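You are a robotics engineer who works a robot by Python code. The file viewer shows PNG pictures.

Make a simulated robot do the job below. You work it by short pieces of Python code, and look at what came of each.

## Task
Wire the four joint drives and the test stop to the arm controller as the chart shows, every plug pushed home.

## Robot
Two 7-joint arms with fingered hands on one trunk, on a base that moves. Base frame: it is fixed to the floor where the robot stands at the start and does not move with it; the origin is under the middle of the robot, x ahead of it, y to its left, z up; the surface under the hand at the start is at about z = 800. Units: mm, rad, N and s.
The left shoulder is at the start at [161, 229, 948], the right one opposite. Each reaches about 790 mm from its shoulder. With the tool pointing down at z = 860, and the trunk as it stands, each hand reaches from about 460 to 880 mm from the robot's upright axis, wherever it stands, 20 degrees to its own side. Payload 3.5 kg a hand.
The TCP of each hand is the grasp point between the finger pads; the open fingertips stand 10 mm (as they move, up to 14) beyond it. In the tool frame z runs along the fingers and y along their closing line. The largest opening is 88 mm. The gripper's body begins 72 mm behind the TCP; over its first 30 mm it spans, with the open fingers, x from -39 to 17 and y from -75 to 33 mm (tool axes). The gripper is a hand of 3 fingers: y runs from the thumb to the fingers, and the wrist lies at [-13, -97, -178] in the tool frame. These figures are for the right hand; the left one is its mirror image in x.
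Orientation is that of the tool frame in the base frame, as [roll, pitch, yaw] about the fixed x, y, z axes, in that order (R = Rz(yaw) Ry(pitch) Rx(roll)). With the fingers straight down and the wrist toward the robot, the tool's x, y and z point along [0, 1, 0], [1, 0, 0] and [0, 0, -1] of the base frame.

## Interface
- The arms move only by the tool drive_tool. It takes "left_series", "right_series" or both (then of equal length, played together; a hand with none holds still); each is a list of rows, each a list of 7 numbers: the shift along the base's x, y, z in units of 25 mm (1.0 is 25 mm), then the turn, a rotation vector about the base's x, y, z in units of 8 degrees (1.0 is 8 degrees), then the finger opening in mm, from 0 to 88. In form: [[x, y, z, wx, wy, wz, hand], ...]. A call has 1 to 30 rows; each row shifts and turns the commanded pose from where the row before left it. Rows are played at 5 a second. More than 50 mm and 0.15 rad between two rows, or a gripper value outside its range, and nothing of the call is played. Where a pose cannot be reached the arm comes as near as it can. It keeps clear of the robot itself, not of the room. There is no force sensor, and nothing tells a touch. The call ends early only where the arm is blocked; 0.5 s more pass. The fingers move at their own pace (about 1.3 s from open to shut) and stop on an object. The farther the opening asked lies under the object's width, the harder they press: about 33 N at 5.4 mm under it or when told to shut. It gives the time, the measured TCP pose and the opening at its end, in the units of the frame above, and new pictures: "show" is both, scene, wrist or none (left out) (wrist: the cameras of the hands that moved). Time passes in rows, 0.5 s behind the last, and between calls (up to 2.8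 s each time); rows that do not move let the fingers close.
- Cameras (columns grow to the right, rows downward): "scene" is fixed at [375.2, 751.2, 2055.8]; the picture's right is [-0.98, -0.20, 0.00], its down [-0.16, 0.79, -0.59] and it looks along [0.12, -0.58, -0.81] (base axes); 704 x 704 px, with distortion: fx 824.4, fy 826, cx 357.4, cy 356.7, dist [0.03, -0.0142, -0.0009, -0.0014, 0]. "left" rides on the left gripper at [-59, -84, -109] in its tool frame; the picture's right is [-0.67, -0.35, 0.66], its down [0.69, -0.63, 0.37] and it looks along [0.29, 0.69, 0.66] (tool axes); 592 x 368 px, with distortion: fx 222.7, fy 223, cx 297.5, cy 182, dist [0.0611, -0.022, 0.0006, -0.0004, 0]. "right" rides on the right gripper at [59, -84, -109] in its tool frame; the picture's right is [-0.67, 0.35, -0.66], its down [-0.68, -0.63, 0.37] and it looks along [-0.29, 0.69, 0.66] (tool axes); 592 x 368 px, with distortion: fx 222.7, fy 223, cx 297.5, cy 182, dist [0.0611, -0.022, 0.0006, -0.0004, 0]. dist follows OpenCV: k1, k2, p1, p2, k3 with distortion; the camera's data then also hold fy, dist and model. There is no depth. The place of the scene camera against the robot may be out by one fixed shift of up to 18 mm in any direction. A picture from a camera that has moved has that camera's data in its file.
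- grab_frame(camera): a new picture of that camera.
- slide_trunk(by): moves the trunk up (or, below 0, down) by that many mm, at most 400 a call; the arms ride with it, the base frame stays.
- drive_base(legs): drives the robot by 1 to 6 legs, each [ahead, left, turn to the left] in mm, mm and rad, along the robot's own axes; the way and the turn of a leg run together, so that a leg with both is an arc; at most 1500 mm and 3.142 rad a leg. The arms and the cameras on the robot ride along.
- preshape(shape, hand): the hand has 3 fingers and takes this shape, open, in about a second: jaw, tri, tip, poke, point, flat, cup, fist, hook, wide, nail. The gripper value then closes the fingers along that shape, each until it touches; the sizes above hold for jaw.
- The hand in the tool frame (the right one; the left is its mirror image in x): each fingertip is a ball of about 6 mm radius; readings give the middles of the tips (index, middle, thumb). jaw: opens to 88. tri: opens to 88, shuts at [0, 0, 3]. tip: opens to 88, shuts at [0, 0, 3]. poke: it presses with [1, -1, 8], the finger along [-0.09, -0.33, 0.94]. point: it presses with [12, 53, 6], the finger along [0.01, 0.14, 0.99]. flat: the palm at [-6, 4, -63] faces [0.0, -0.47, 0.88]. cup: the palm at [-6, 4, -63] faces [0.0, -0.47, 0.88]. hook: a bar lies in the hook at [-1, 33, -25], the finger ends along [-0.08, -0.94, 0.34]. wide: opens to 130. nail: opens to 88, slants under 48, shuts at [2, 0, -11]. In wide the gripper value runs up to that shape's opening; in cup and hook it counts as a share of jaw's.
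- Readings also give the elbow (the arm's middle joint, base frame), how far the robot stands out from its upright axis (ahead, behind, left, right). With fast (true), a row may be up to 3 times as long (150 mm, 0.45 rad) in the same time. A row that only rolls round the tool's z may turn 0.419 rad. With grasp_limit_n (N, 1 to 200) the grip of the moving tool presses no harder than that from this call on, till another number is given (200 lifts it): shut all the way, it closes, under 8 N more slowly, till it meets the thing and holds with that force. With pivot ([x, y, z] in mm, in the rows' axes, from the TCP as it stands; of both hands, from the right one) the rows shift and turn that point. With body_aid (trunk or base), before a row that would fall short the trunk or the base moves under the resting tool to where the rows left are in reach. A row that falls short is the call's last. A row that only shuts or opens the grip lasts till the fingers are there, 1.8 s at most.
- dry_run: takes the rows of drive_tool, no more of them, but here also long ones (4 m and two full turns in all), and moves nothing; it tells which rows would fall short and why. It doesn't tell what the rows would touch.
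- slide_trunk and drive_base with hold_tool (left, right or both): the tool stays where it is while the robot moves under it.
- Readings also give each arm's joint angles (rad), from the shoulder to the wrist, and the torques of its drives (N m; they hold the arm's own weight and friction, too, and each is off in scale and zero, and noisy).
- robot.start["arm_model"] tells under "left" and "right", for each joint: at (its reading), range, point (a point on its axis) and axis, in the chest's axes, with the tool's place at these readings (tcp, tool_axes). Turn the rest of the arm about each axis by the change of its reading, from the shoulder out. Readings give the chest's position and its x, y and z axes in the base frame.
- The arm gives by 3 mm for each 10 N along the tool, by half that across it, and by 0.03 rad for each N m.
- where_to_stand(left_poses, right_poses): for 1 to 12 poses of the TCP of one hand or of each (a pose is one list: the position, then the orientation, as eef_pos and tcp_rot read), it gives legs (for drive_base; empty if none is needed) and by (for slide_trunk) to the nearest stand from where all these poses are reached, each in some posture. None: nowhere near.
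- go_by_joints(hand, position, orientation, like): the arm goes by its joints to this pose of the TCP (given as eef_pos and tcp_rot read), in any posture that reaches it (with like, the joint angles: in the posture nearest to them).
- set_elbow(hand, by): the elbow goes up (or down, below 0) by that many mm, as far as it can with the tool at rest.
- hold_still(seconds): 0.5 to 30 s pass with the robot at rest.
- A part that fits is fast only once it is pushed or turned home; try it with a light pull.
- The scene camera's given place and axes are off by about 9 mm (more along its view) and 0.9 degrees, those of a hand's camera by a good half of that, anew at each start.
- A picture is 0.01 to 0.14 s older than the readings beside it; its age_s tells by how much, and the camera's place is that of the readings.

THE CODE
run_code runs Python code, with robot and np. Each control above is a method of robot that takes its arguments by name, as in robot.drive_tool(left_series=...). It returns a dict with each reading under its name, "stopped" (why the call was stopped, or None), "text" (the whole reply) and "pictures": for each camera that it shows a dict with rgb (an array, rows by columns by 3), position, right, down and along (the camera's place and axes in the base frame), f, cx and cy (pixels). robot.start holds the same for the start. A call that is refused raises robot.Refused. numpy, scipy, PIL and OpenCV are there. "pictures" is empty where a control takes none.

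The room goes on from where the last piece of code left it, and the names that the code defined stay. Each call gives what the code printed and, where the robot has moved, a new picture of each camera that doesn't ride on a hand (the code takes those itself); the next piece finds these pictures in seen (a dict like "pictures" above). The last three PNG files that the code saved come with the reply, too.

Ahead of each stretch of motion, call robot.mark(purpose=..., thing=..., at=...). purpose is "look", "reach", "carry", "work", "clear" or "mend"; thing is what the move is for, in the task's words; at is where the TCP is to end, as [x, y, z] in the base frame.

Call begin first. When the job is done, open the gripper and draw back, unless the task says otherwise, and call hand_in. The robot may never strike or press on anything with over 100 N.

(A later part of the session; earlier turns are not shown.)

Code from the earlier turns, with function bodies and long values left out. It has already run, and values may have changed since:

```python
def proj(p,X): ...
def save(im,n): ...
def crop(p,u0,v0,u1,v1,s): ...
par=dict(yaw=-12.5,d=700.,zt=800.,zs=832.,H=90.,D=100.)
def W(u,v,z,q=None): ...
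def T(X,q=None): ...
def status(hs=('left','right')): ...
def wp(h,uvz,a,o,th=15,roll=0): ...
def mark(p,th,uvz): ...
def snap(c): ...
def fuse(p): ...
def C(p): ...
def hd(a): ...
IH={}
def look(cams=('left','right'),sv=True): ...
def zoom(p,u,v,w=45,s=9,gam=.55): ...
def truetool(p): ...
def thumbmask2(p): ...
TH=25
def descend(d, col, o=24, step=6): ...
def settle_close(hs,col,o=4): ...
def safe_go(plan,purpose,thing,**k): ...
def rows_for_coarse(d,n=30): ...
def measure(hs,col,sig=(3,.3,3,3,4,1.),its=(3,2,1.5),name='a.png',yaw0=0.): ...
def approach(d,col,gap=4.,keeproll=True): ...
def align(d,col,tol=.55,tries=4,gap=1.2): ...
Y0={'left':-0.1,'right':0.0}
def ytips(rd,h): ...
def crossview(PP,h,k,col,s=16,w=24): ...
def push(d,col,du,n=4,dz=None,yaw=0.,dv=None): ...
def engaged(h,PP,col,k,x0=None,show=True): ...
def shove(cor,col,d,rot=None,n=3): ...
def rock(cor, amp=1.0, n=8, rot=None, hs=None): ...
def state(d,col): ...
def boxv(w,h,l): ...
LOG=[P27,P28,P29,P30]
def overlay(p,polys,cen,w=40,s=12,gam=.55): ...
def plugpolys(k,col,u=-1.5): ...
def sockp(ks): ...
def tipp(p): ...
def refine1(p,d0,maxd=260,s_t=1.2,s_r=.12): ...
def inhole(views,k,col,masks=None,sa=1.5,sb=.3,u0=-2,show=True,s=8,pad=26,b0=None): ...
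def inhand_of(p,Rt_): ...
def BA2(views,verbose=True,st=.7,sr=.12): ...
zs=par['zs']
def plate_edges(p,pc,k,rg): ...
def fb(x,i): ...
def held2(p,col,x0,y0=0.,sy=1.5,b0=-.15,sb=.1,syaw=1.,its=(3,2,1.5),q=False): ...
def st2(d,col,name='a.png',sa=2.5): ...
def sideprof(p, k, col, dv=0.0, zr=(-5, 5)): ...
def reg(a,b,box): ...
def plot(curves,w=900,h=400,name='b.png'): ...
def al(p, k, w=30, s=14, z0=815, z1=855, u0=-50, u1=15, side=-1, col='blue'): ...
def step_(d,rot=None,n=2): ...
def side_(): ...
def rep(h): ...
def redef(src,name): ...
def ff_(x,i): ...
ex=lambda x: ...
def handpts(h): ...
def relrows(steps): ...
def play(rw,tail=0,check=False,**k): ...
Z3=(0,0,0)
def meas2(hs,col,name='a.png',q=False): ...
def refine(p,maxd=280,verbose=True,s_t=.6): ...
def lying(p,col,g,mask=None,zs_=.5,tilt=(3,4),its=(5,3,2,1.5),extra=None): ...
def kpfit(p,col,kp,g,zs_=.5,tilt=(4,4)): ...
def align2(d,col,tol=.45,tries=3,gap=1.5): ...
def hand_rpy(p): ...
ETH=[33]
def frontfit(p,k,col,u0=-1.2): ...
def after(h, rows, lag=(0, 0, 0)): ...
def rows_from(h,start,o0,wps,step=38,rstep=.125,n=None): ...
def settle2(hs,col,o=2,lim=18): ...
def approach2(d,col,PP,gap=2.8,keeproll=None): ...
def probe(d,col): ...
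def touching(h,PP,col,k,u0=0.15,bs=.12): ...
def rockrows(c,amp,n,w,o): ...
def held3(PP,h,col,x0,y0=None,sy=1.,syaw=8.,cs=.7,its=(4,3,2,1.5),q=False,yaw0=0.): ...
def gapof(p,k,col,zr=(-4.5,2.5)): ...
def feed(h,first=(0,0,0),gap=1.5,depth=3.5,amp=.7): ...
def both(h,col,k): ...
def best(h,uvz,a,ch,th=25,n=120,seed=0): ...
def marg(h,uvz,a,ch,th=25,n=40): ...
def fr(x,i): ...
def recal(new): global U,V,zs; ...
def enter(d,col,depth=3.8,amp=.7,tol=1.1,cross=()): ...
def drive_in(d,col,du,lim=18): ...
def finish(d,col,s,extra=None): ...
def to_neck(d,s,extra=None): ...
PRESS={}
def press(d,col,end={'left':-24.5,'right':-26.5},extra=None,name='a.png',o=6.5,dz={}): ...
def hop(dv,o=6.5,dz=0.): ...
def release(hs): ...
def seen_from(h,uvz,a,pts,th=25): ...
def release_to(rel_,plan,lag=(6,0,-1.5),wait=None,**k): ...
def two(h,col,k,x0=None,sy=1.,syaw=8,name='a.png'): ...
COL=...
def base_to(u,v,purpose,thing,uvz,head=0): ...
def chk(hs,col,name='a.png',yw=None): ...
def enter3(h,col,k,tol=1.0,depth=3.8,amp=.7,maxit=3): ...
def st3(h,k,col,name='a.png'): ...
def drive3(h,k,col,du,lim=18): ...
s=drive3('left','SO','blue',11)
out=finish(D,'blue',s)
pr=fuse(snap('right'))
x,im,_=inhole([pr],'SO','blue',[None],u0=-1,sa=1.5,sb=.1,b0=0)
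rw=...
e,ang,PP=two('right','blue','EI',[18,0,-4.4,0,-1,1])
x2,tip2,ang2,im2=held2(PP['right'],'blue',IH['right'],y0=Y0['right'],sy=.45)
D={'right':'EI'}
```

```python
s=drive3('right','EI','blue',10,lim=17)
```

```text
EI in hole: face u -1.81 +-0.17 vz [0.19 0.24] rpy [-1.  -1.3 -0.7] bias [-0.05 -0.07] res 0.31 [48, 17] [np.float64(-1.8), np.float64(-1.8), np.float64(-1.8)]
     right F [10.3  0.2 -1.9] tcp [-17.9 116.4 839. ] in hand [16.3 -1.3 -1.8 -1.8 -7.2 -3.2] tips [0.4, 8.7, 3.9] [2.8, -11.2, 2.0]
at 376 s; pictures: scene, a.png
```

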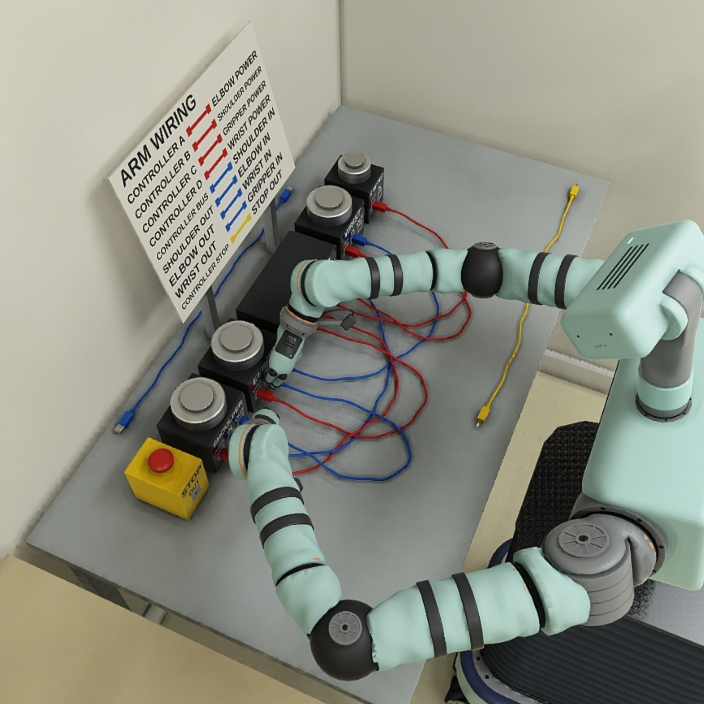

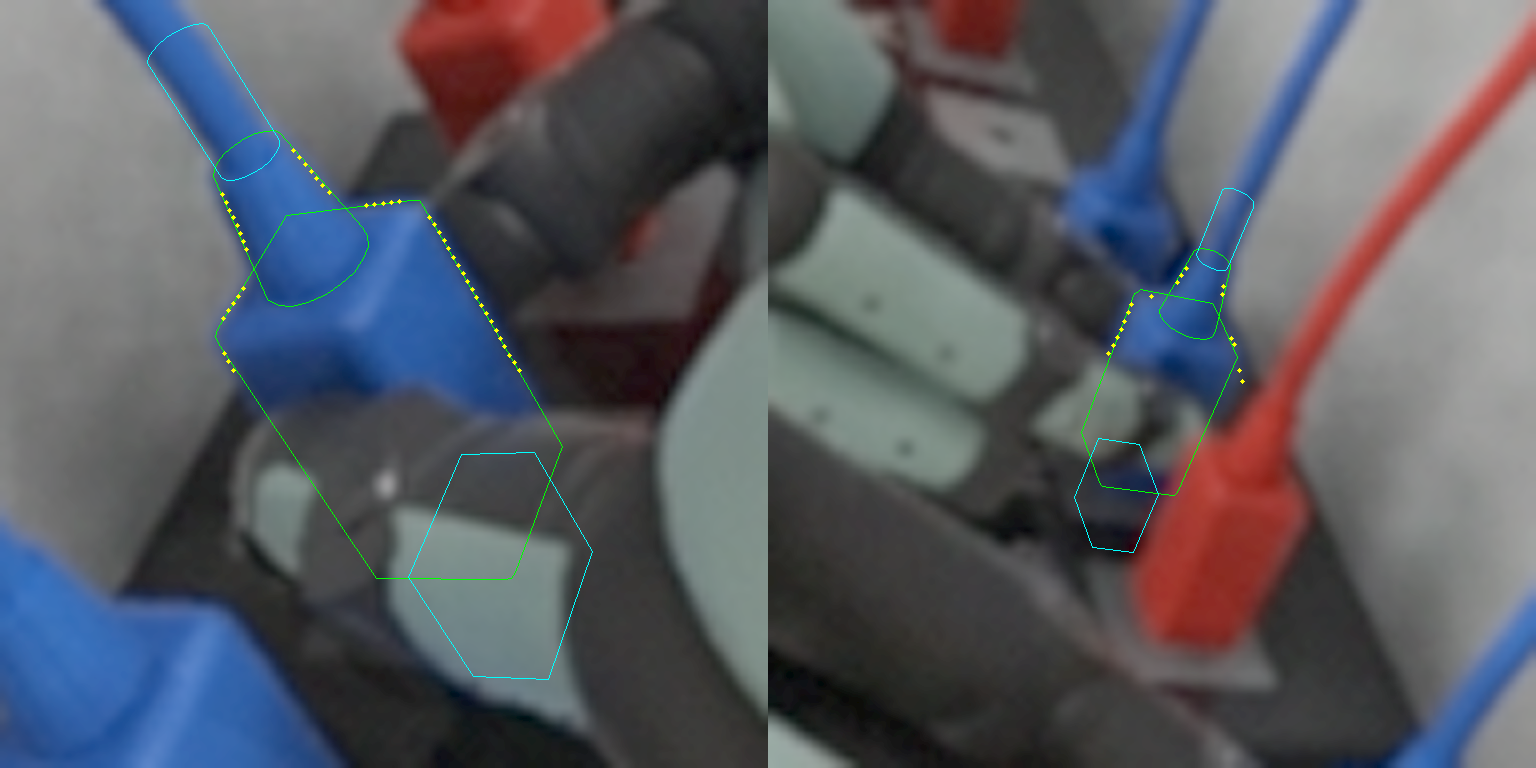

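```python
pl_=LOG[-1]['left']; x,im,_=inhole([pl_],'EP','red',[None],u0=-1,sa=2,sb=.1,b0=0); print(gapof(pl_,'EP','red')); save(im,'a.png'); EP0=pl_
out=finish(D,'blue',s); print(out)
```

```text
EP in hole: face u -1.47 +-0.40 vz [-0.03  0.1 ] rpy [-0.6 -0.6 -0.5] bias [0.05] res 0.14 [48]
-2.04
    right at [-40.3 113.2 838.7] off [ 0.   2.4 -0.1]
   F [28.   1.1 -2.1] tcp [-33.1 116.9 839.9] [3.6, 5.5, 2.2] [3.6, -7.4, 2.8] 8.5
EI in hole: face u -1.45 +-0.81 vz [-0.01 -0.01] rpy [ 0.  -0.5  0.6] bias [-0.05] res 0.31 [15]
    gap EI -1.97
{'right': np.float64(-1.4517077312279991)}
at 380 s; pictures: scene, a.png, b.png
```

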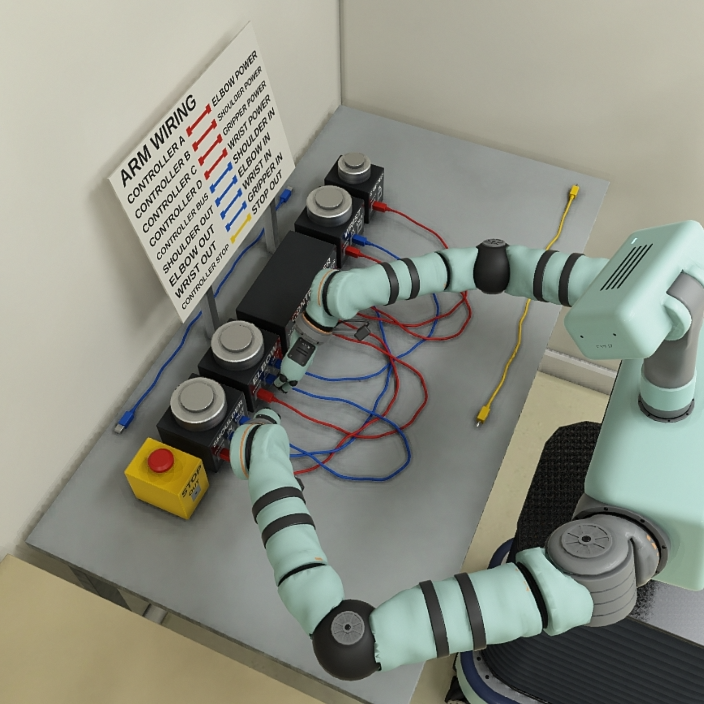

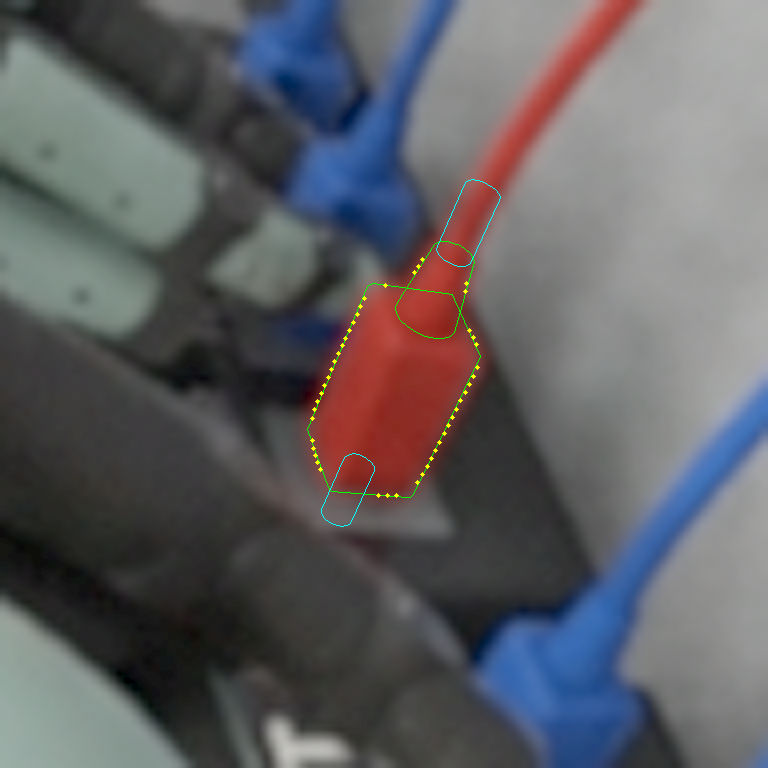

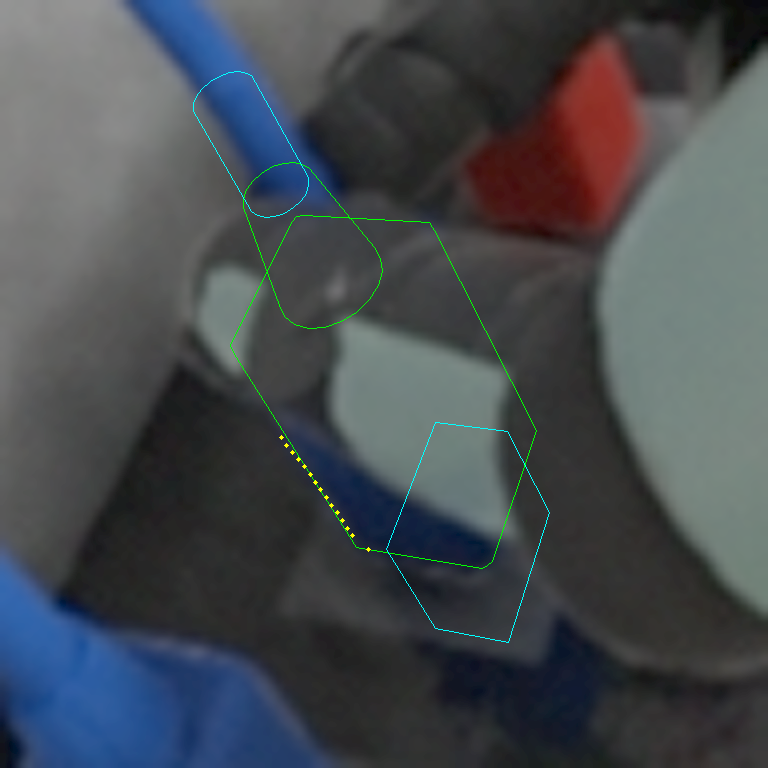

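```python
p0=PRESS['EI']
play({'right':rockrows((.8,-.4,0),1.1,8,(0,0,0),4.5)})
p=rep('right'); x,im=frontfit(p,'EI','blue'); print(gapof(p,'EI','blue')); PRESS['EI2']=p
def near(p,k,w=22,s=16):
    c=proj(C(p),W(-3,par['v_'+k],zs)); return zoom(p,c[0],c[1],w,s,.5)
save(np.hstack([near(p0,'EI'),near(p,'EI')]),'a.png'); save(np.hstack([near(PRESS['SO'],'SO')]),'b.png')
```

```text
F [27.8 -0.5 -3.3] tcp [-33.  116.6 839.8] [3.6, 5.5, 2.2] [3.6, -7.4, 2.8] 8.4
EI in hole: face u -1.71 +-0.80 vz [-0.08 -0.1 ] rpy [-0.  -0.5  0.6] bias [-0.04] res 0.36 [15]
-2.28
at 382 s; pictures: scene, a.png, b.png
```

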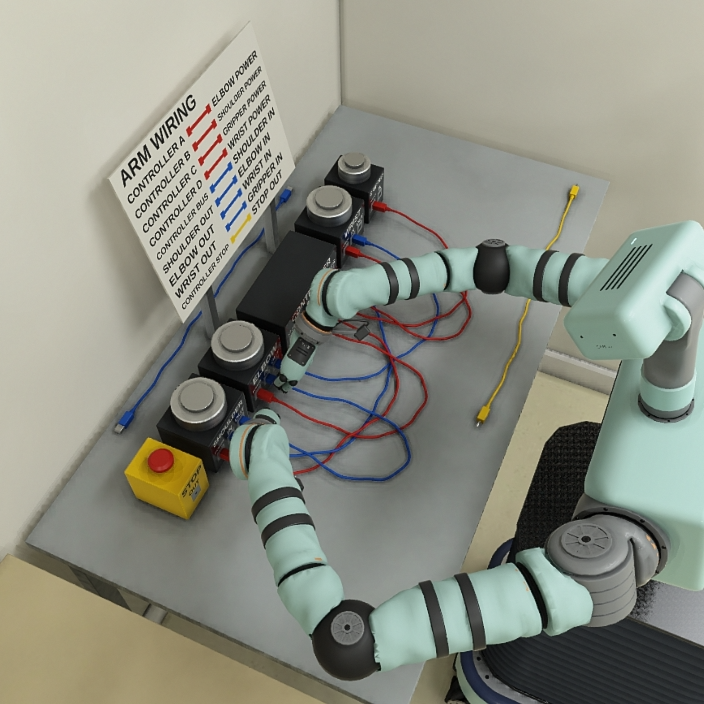

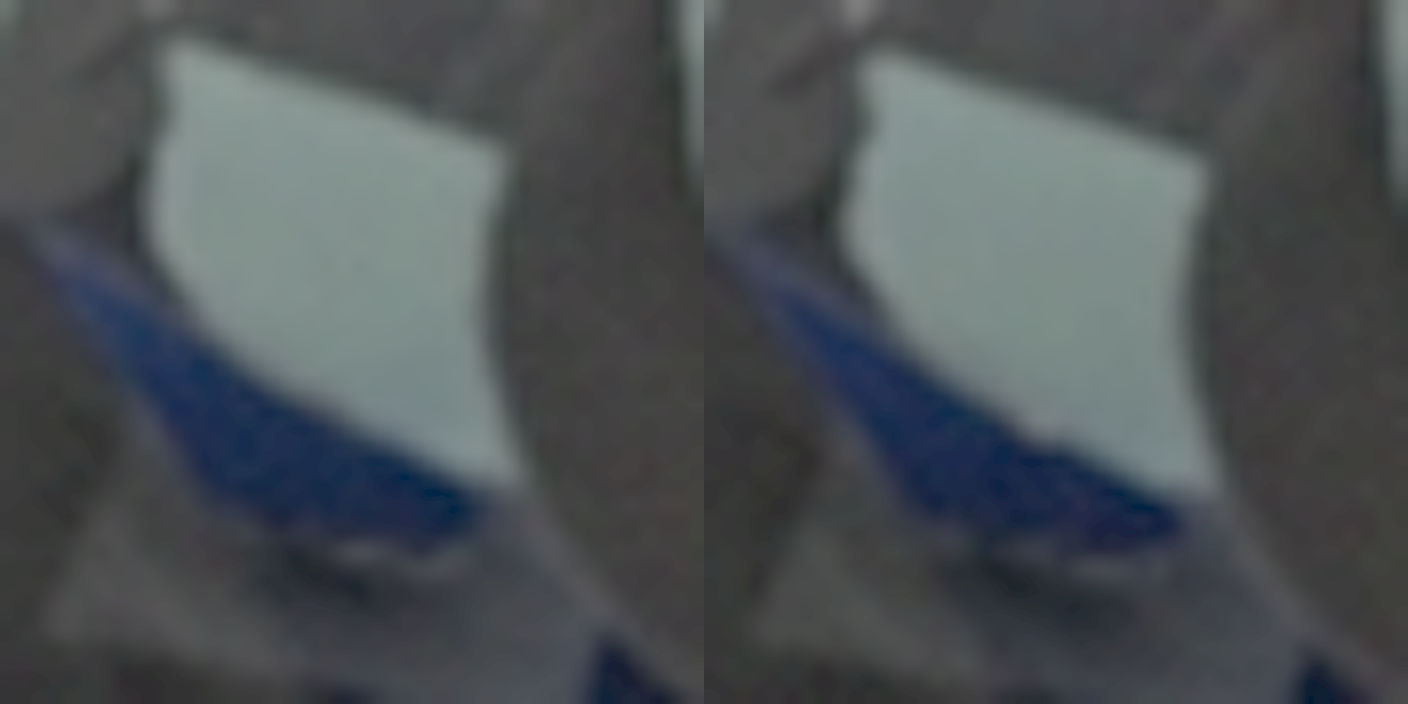

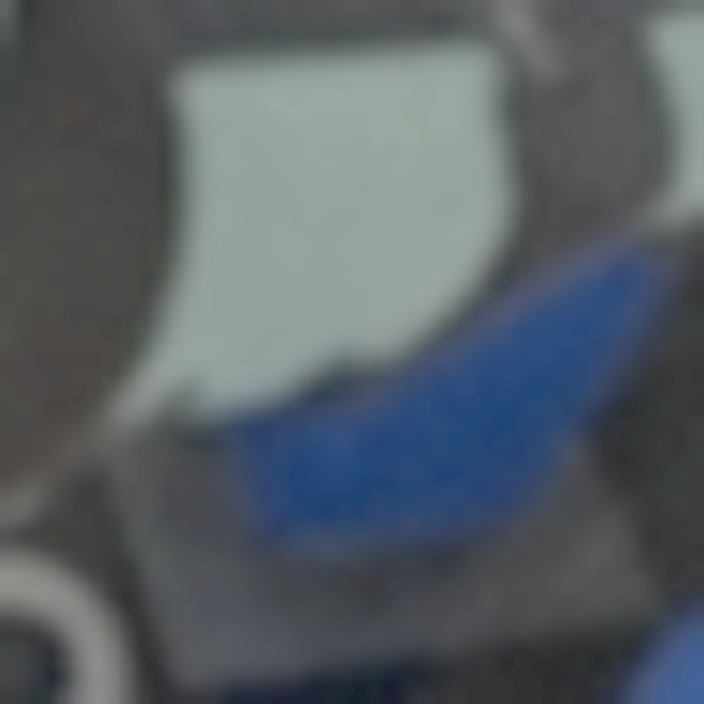

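```python
PP=look(sv=False)
for c in PP: refine(PP[c])
x,im,_=inhole([PP['right'],PP['left']],'EI','blue',[thumbmask2(PP['right']),None],u0=-1.7,sa=3,sb=.1,b0=0); save(im,'a.png')
save(np.hstack([zoom(PP['left'],*proj(C(PP['left']),W(-25,par['v_EI'],zs)),30,12,.55),zoom(PP['right'],*proj(C(PP['right']),W(-25,par['v_EI'],zs)),45,8,.55)]),'b.png')
ims=[]
for L in LOG:
    for h,q in L.items():
        if 'rd' not in q or h=='scene': continue
        t=T(truetool(q)[1])
        for k in ('BUS','WI','EO','SI'):
            if abs(t[1]-par['v_'+k])<4 and -35<t[0]<-29 and abs(t[2]-840)<5 and q['rd'][h+'_fingertips'][0][1]<7.8:
                print(k,h,t.round(1),q['rd'][h+'_fingertips'][0],q['rd'][h+'_fingertips'][2],gapof(q,k,'blue')); ims.append(near(q,k,22,10))
if ims: save(np.hstack(ims[-4:]),'c.png')
```

```text
left refined [ 0.65  0.07 -0.16] [ 0.03 -0.02  0.05] n 85 / 93 ['EP', 'SI', 'SO', 'SP'] res 0.11 [70, 70, 70, 70, 70]
right refined [-0.03  1.13  0.21] [ 0.03 -0.01  0.06] n 65 / 73 ['EI', 'EO', 'EP', 'SP'] res 0.1 [54, 54, 54, 54, 54]
EI in hole: face u -1.01 +-3.77 vz [-0.06  0.16] rpy [-0.3 -1.5 -0.6] bias [-0.    0.01] res 0.53 [2, 18]
BUS right [ -34.2 -154.2  838.6] [1.8, 6.5, 1.9] [2.4, -8.7, 0.5] -1.62
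EO left [-32.3  80.  838.5] [-2.5, 5.4, 3.1] [-4.2, -9.2, 2.1] -1.69
WI right [ -33.1 -253.9  838.6] [0.5, 4.9, 2.6] [3.2, -10.4, 2.0] -0.79
at 382 s; pictures: a.png, b.png, c.png
```

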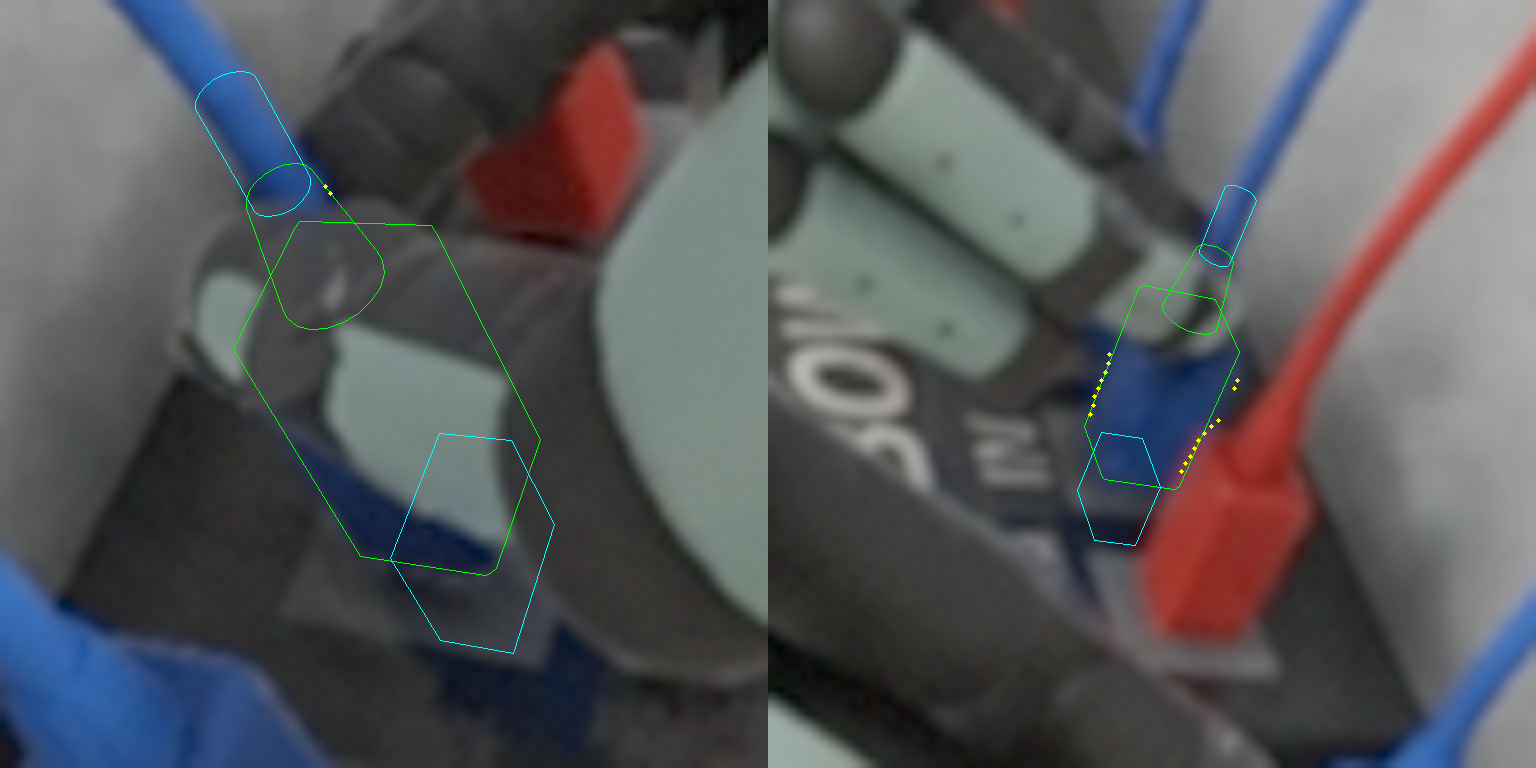

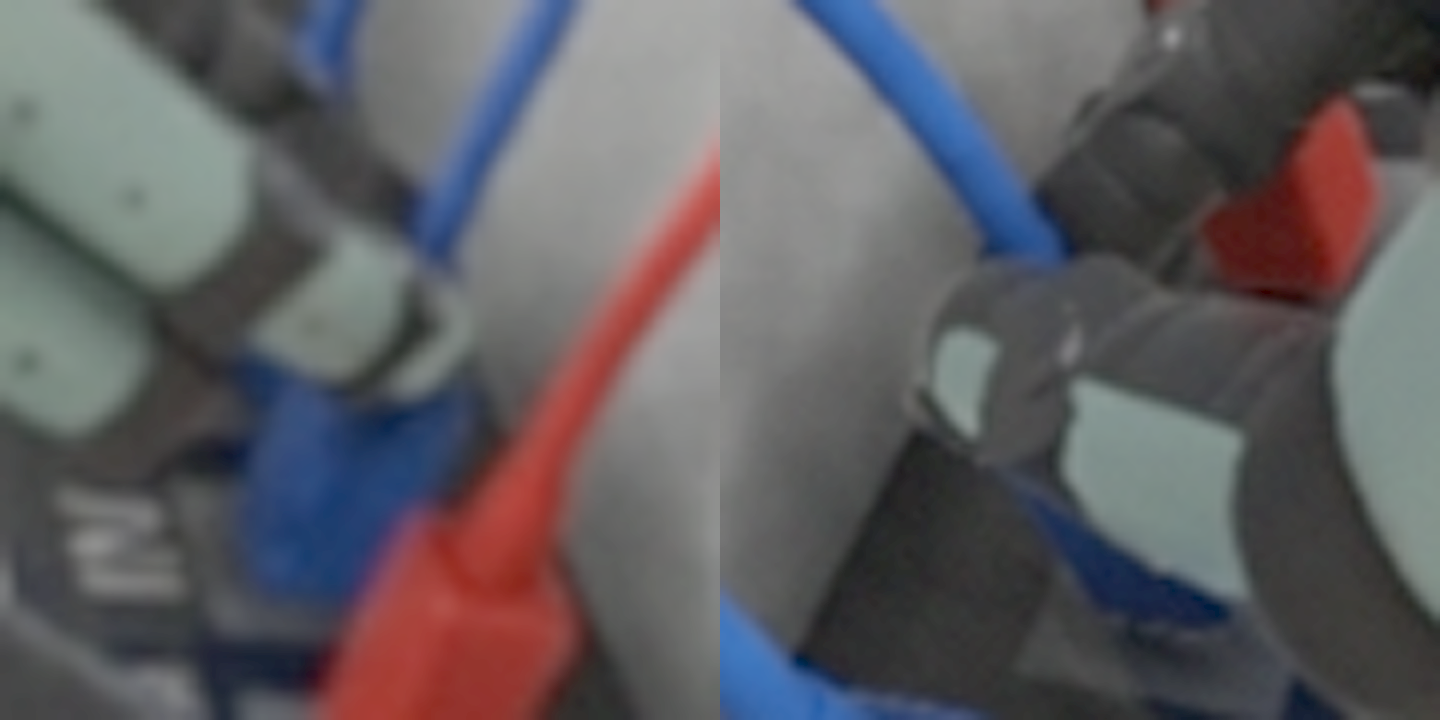

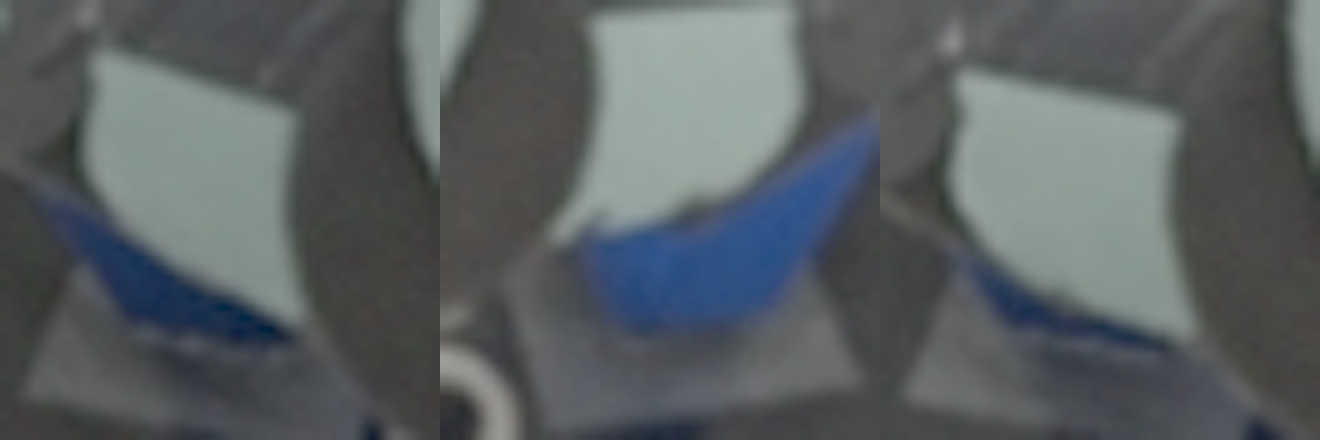

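```python
dv=par['v_EP']-par['v_EI']
mark('reach','red plug in elbow power',(-42,par['v_EP'],zs+26))
rows=relrows([((-9,0,0),Z3,4.5,1),((-5,0,0),Z3,19,1),((-1.5,0,16),Z3,19,2),((0,dv*.25,7),Z3,19,1),((0,dv*.5,0),Z3,19,2),((0,dv*.25-1,-2),Z3,19,1)])
play({'right':rows,'left':relrows([(Z3,Z3,24,1),((0,30,0),Z3,24,5)])}); status()
PP=look()
for c in PP: refine(PP[c])
PV2=PP
x,im,_=inhole([PP['right'],PP['left']],'EI','blue',[None,None],u0=-1.2,sa=2.5,sb=.1,b0=0); save(im,'a.png')
```

```text
left T [-50.1 288.4 868.2] open 27.0 elbow [-363.  544. 1047.] q [ 1.39  1.12 -1.07  1.57  1.92 -0.94 -0.67]
right T [-40.6 147.5 859.8] open 17.5 elbow [-297. -159.  981.] q [ 1.43  0.46 -0.84  1.25  1.56 -1.2  -0.48]
left refined [0.18 0.15 0.35] [ 0.01 -0.06 -0.03] n 62 / 79 ['SI', 'SP', 'STOP'] res 0.24 [45, 45, 44, 45, 45]
right refined [-0.02  0.61 -0.08] [0.01 0.01 0.06] n 76 / 78 ['EI', 'EO', 'EP', 'SO', 'SP'] res 0.11 [64, 64, 64, 64, 64]
EI in hole: face u -1.89 +-0.23 vz [ 0.08 -0.04] rpy [-1.9 -1.7  0.4] bias [ 0.08 -0.08] res 0.17 [69, 11]
at 385 s; pictures: scene, left.png, right.png, a.png
```

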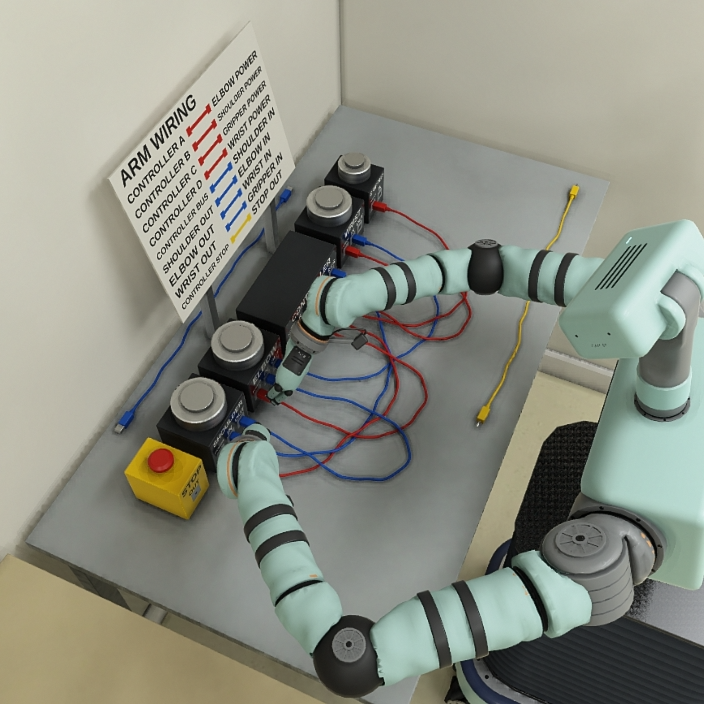

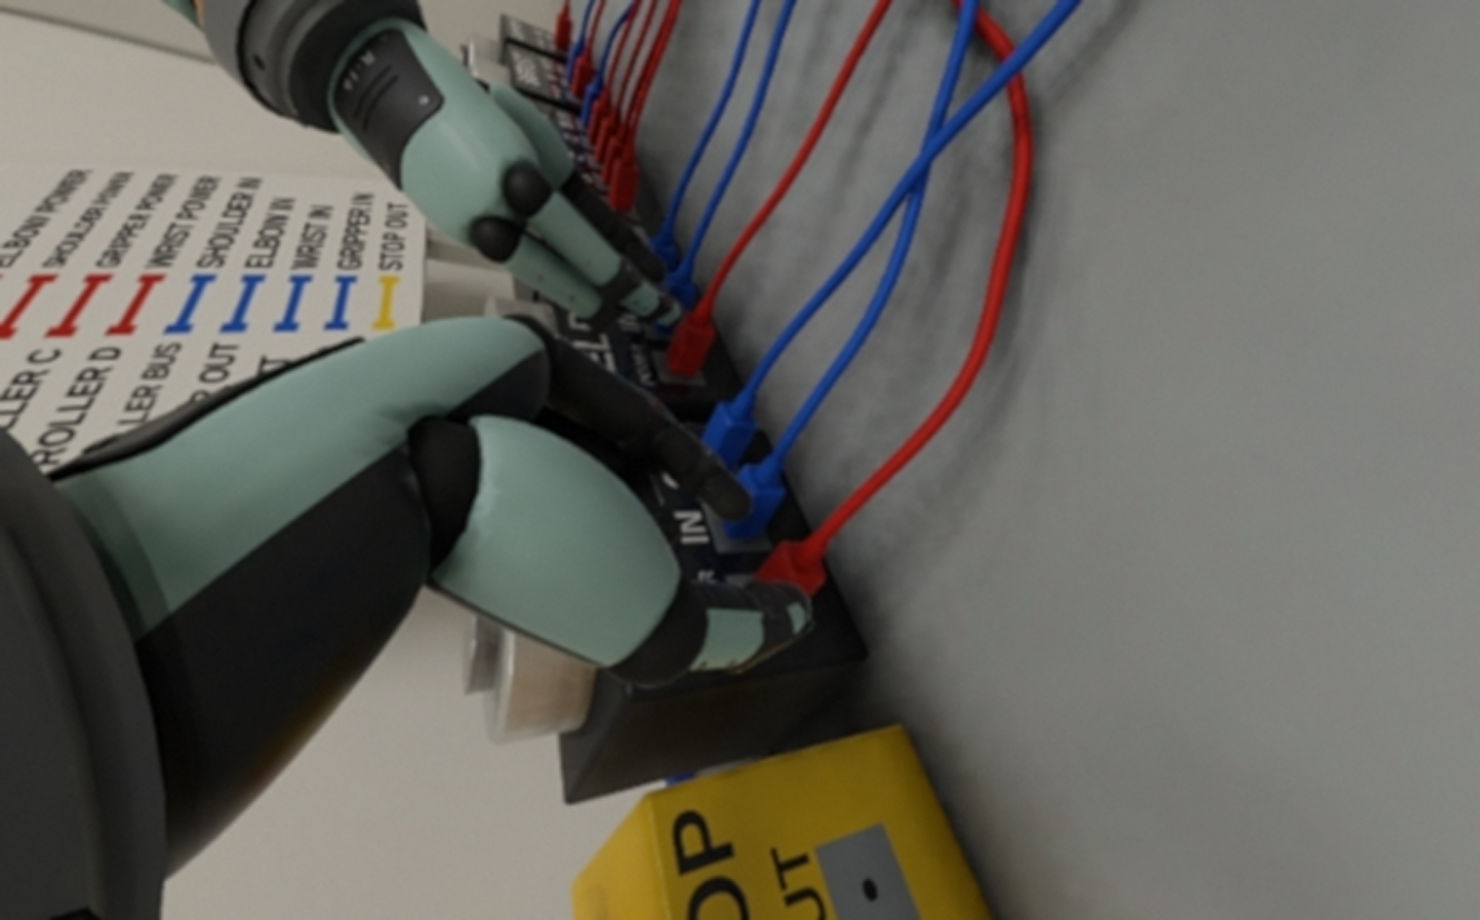

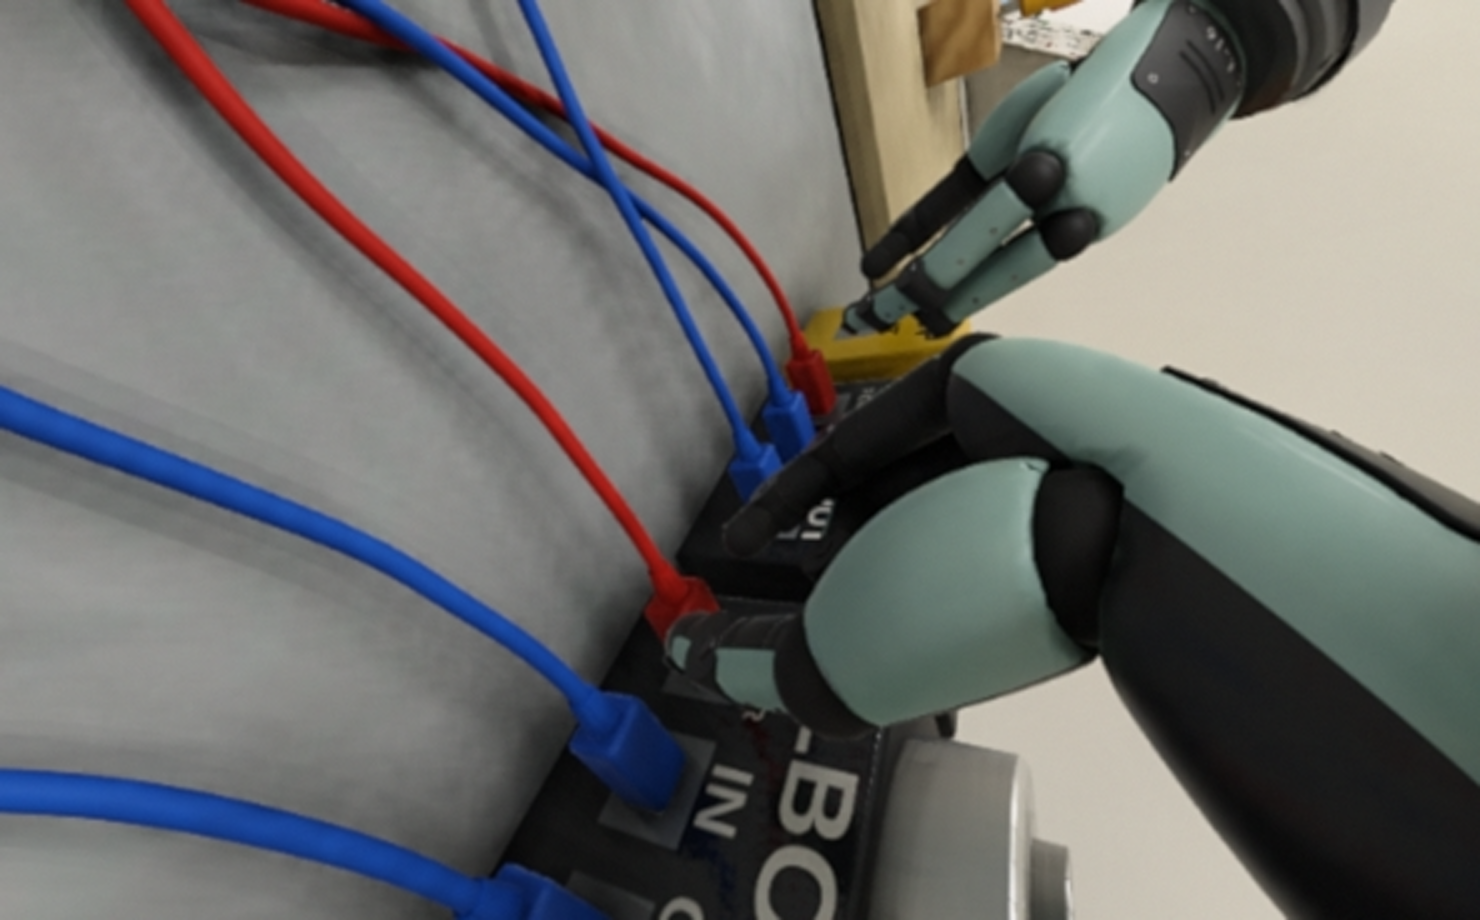

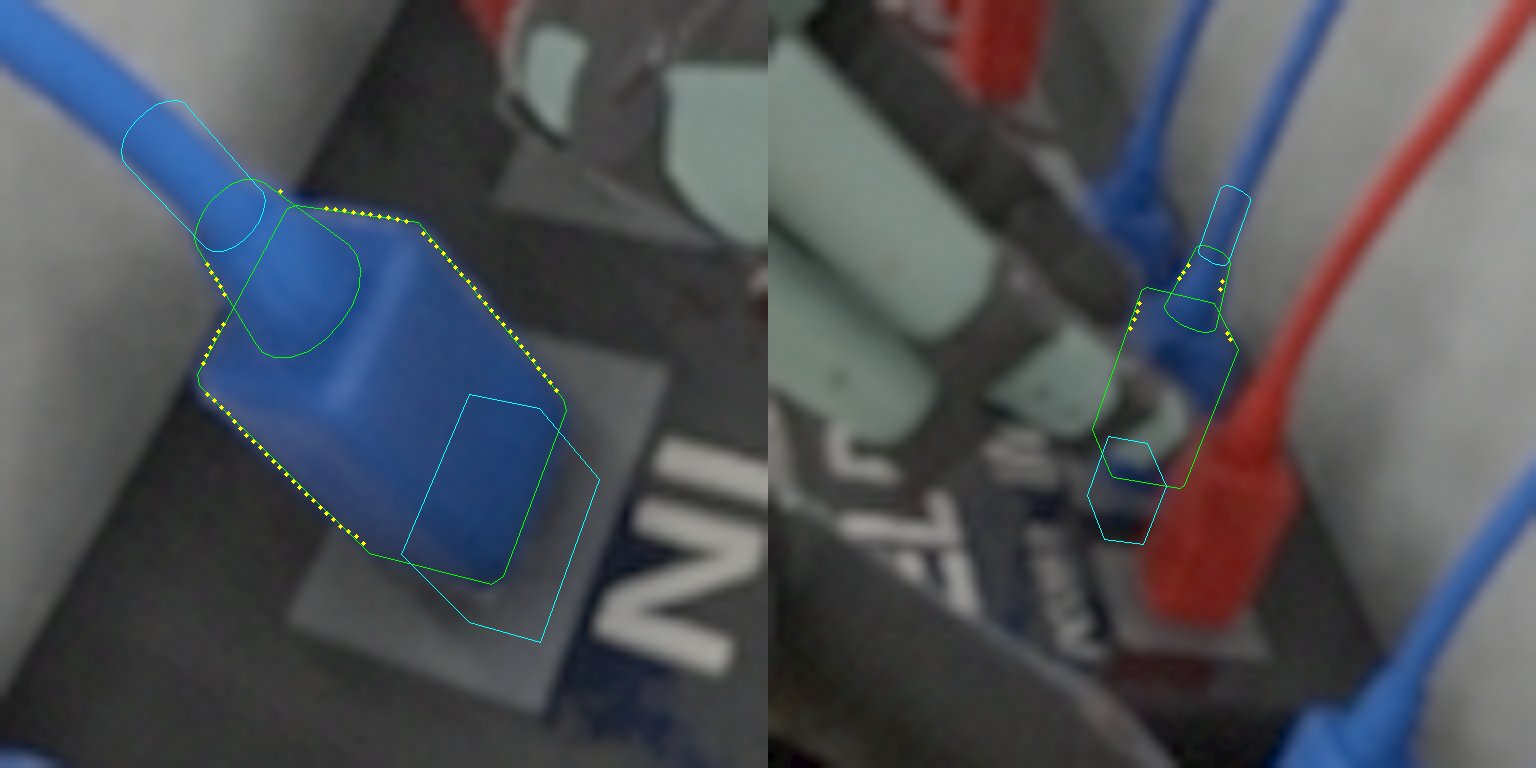

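```python
import io,contextlib
def dep(views,k,eth=20,masks=None,u0=-1.2,sa=2.5,s=8):
    ETH[0]=eth
    try: x,im,_=inhole(views,k,COL[k],masks or [None]*len(views),u0=u0,sa=sa,sb=.1,b0=0,s=s)
    finally: ETH[0]=33
    return x,im
ims=[]
for k in ('SO','SI','SP','EP'):
    x,im=dep([PV2['left'],PV2['right']],k,eth=33,s=5); ims.append(im)
save(np.vstack([np.hstack(ims[:2]),np.hstack(ims[2:])]),'a.png')
ims=[]
x,im=dep([PV2['right']],'EI',eth=14,s=5); ims.append(im)
cnt=0
for L in LOG[::-1]:
    q=L.get('right')
    if q is None: continue
    t=T(truetool(q)[1])
    for k,hv in (('EO',115.6),('WI',-221.1)):
        if abs(t[1]-hv)<4 and t[0]<-26 and q.get('E'):
            print(t.round(1),end=' '); x,im=dep([q],k,eth=14,s=5); print('     gap',gapof(q,k,'blue')); cnt+=1
            if cnt in (1,2,7): ims.append(im)
print('EI gap',gapof(PV2['right'],'EI','blue'))
save(np.hstack(ims),'b.png')
```

```text
SO in hole: face u -1.14 +-0.21 vz [-0.12 -0.24] rpy [-0.4  0.1 -0.8] bias [0.15 0.14] res 0.24 [39, 34]
SI in hole: face u -1.29 +-0.20 vz [ 0.2  -0.09] rpy [ 3.1  1.6 -0.4] bias [0.1  0.09] res 0.35 [32, 38]
SP in hole: face u -1.36 +-0.27 vz [-0.06  0.02] rpy [ 4.2 -1.4 -1.4] bias [0.13 0.06] res 0.59 [35, 26]
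EP in hole: face u -1.60 +-0.17 vz [0.1 0. ] rpy [ 0.9 -1.  -2.3] bias [0.03 0.1 ] res 0.28 [45, 40]
EI in hole: face u -2.23 +-0.52 vz [0.02 0.08] rpy [-2.  -1.3  0.6] bias [0.05] res 0.15 [71]
[-33.1 116.9 839.9] EO in hole: face u -1.31 +-0.49 vz [-0.15  0.1 ] rpy [-2.3 -0.4  2.4] bias [0.09] res 0.2 [77]
     gap -0.18
[-27.  115.5 839. ] EO in hole: face u -1.53 +-0.38 vz [0.02 0.26] rpy [-1.8  0.8 -0.1] bias [0.09] res 0.19 [90]
     gap -1.63
[-33.1 114.6 838.5] EO in hole: face u -2.12 +-0.43 vz [0.02 0.31] rpy [-1.6  1.3  0.2] bias [0.14] res 0.18 [85]
     gap -2.09
[-42.  118.7 840.2] EO in hole: face u -2.35 +-0.54 vz [0.09 0.31] rpy [-2.2  0.7  0.2] bias [0.11] res 0.13 [71]
     gap -1.29
[ -33.2 -219.8  840.2] WI in hole: face u -1.73 +-0.47 vz [-0.15  0.06] rpy [-1.2 -0.3  0.4] bias [0.06] res 0.16 [78]
     gap -1.07
[ -26.5 -220.7  839.9] WI in hole: face u -1.81 +-0.42 vz [-0.2   0.04] rpy [-2.3 -0.1  0.2] bias [0.07] res 0.2 [87]
     gap -1.15
[ -26.5 -220.7  839.9] WI in hole: face u -1.88 +-0.42 vz [-0.2  -0.01] rpy [-1.9  0.2  0.3] bias [0.06] res 0.2 [87]
     gap -1.24
[ -31.9 -221.2  840.1] WI in hole: face u -1.73 +-0.44 vz [-0.2  0. ] rpy [-1.3  0.1  0.4] bias [0.05] res 0.19 [85]
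     gap -0.76
[ -32.  -220.9  838.9] WI in hole: face u -1.65 +-0.45 vz [-0.22 -0.02] rpy [-0.9 -0.2  0.2] bias [0.06] res 0.2 [85]
     gap -1.04
[ -30.7 -220.1  839.4] WI in hole: face u -1.48 +-0.42 vz [-0.23 -0.  ] rpy [-1.1 -0.3  0.1] bias [0.06] res 0.16 [85]
     gap -0.87
[ -32.2 -221.9  840.3] WI in hole: face u -1.55 +-0.43 vz [-0.18 -0.02] rpy [-1.1 -0.4  0.3] bias [0.04] res 0.17 [85]
     gap -0.72
EI gap -1.66
at 385 s; pictures: a.png, b.png
```

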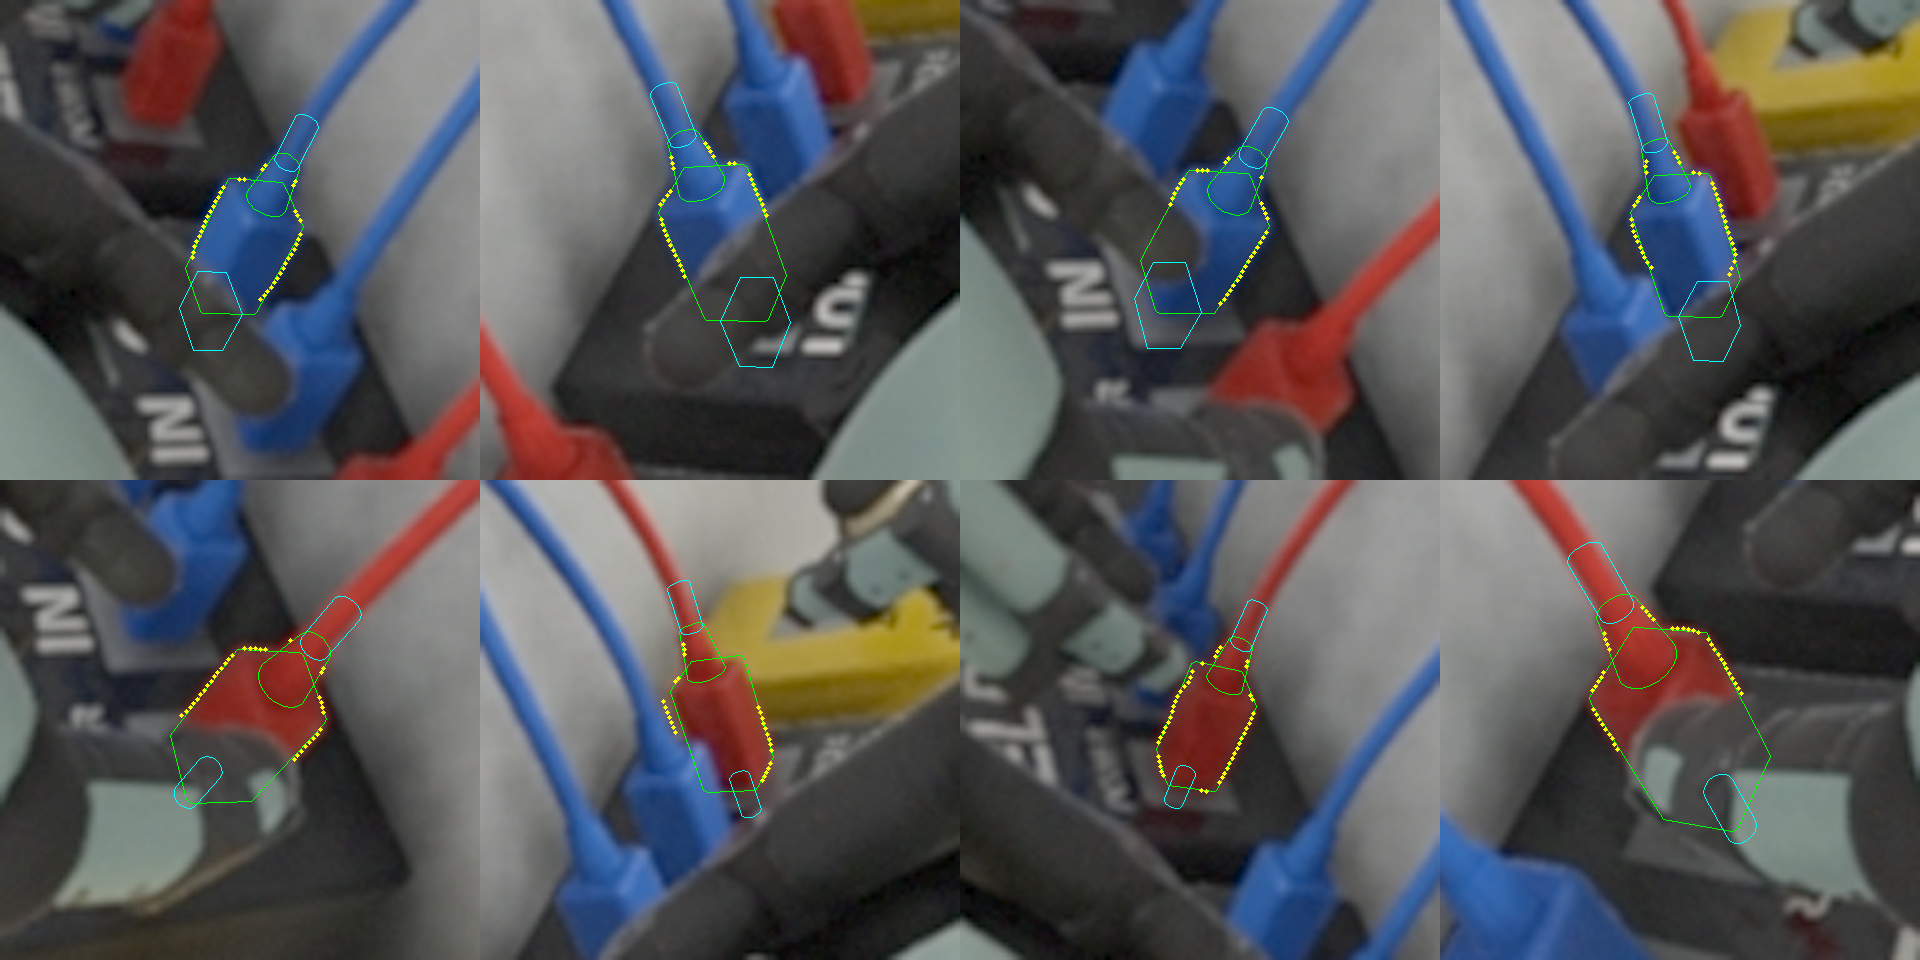

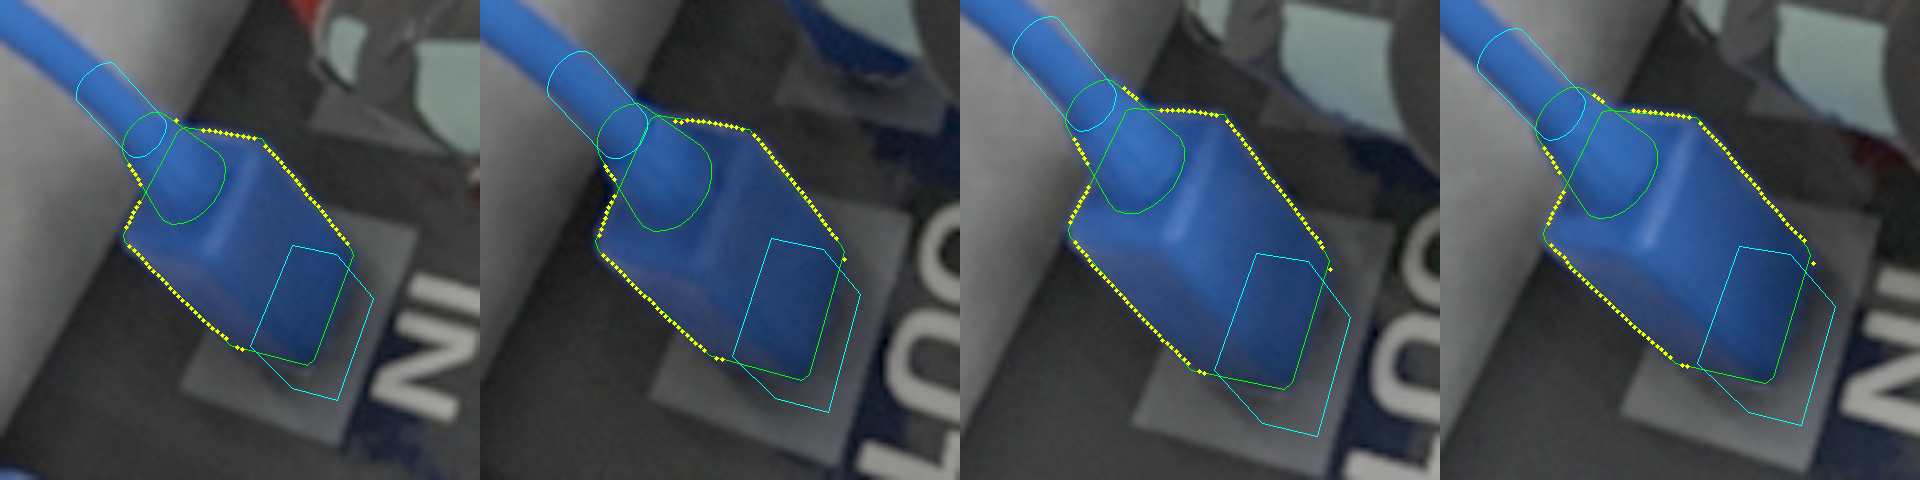

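```python
t=T(truetool(PV2['right'])[1]); goal=np.array([-38.8,par['v_EP'],zs+3.3]); d_=goal-t; print(d_)
mark('work','red plug in elbow power',(-33,par['v_EP'],zs+3.3))
play({'right':relrows([(d_*[.5,.8,.5],-hand_rpy(PV2['right']),19,2),(d_*[.5,.2,.5],Z3,19,2)])})
out=press({'right':'EP'},'red',name='b.png')
PP=look(sv=False)
for c in PP: refine(PP[c],verbose=False)
x,im=dep([PP['left']],'EP',eth=33); save(im,'a.png'); x,im=dep([PP['right']],'EI',eth=14); x,im=dep([PV2['left']],'EP',eth=33)
```

```text
[  2.62   2.08 -20.68]
    right at [-38.  150.5 837.7] off [ 0.  -0.7  0.9]
   F [18.1  0.2 -0.6] tcp [-32.7 149.7 840.5] [2.8, 7.8, 3.0] [4.3, -7.5, 1.8] 6.9
EP in hole: face u -0.81 +-0.42 vz [0.12 0.14] rpy [ 0.8 -0.1  0.2] bias [-0.06] res 0.2 [21]
    gap EP -1.79
EP in hole: face u -0.82 +-0.47 vz [-0.05  0.18] rpy [-0.8 -1.  -1.1] bias [0.04] res 0.14 [28]
EI in hole: face u -2.41 +-0.48 vz [0.02 0.18] rpy [-1.4 -1.2  0.8] bias [0.07] res 0.17 [79]
EP in hole: face u -1.05 +-0.43 vz [ 0.03 -0.07] rpy [ 0.5 -1.6 -1. ] bias [0.02] res 0.29 [45]
at 388 s; pictures: scene, b.png, a.png
```

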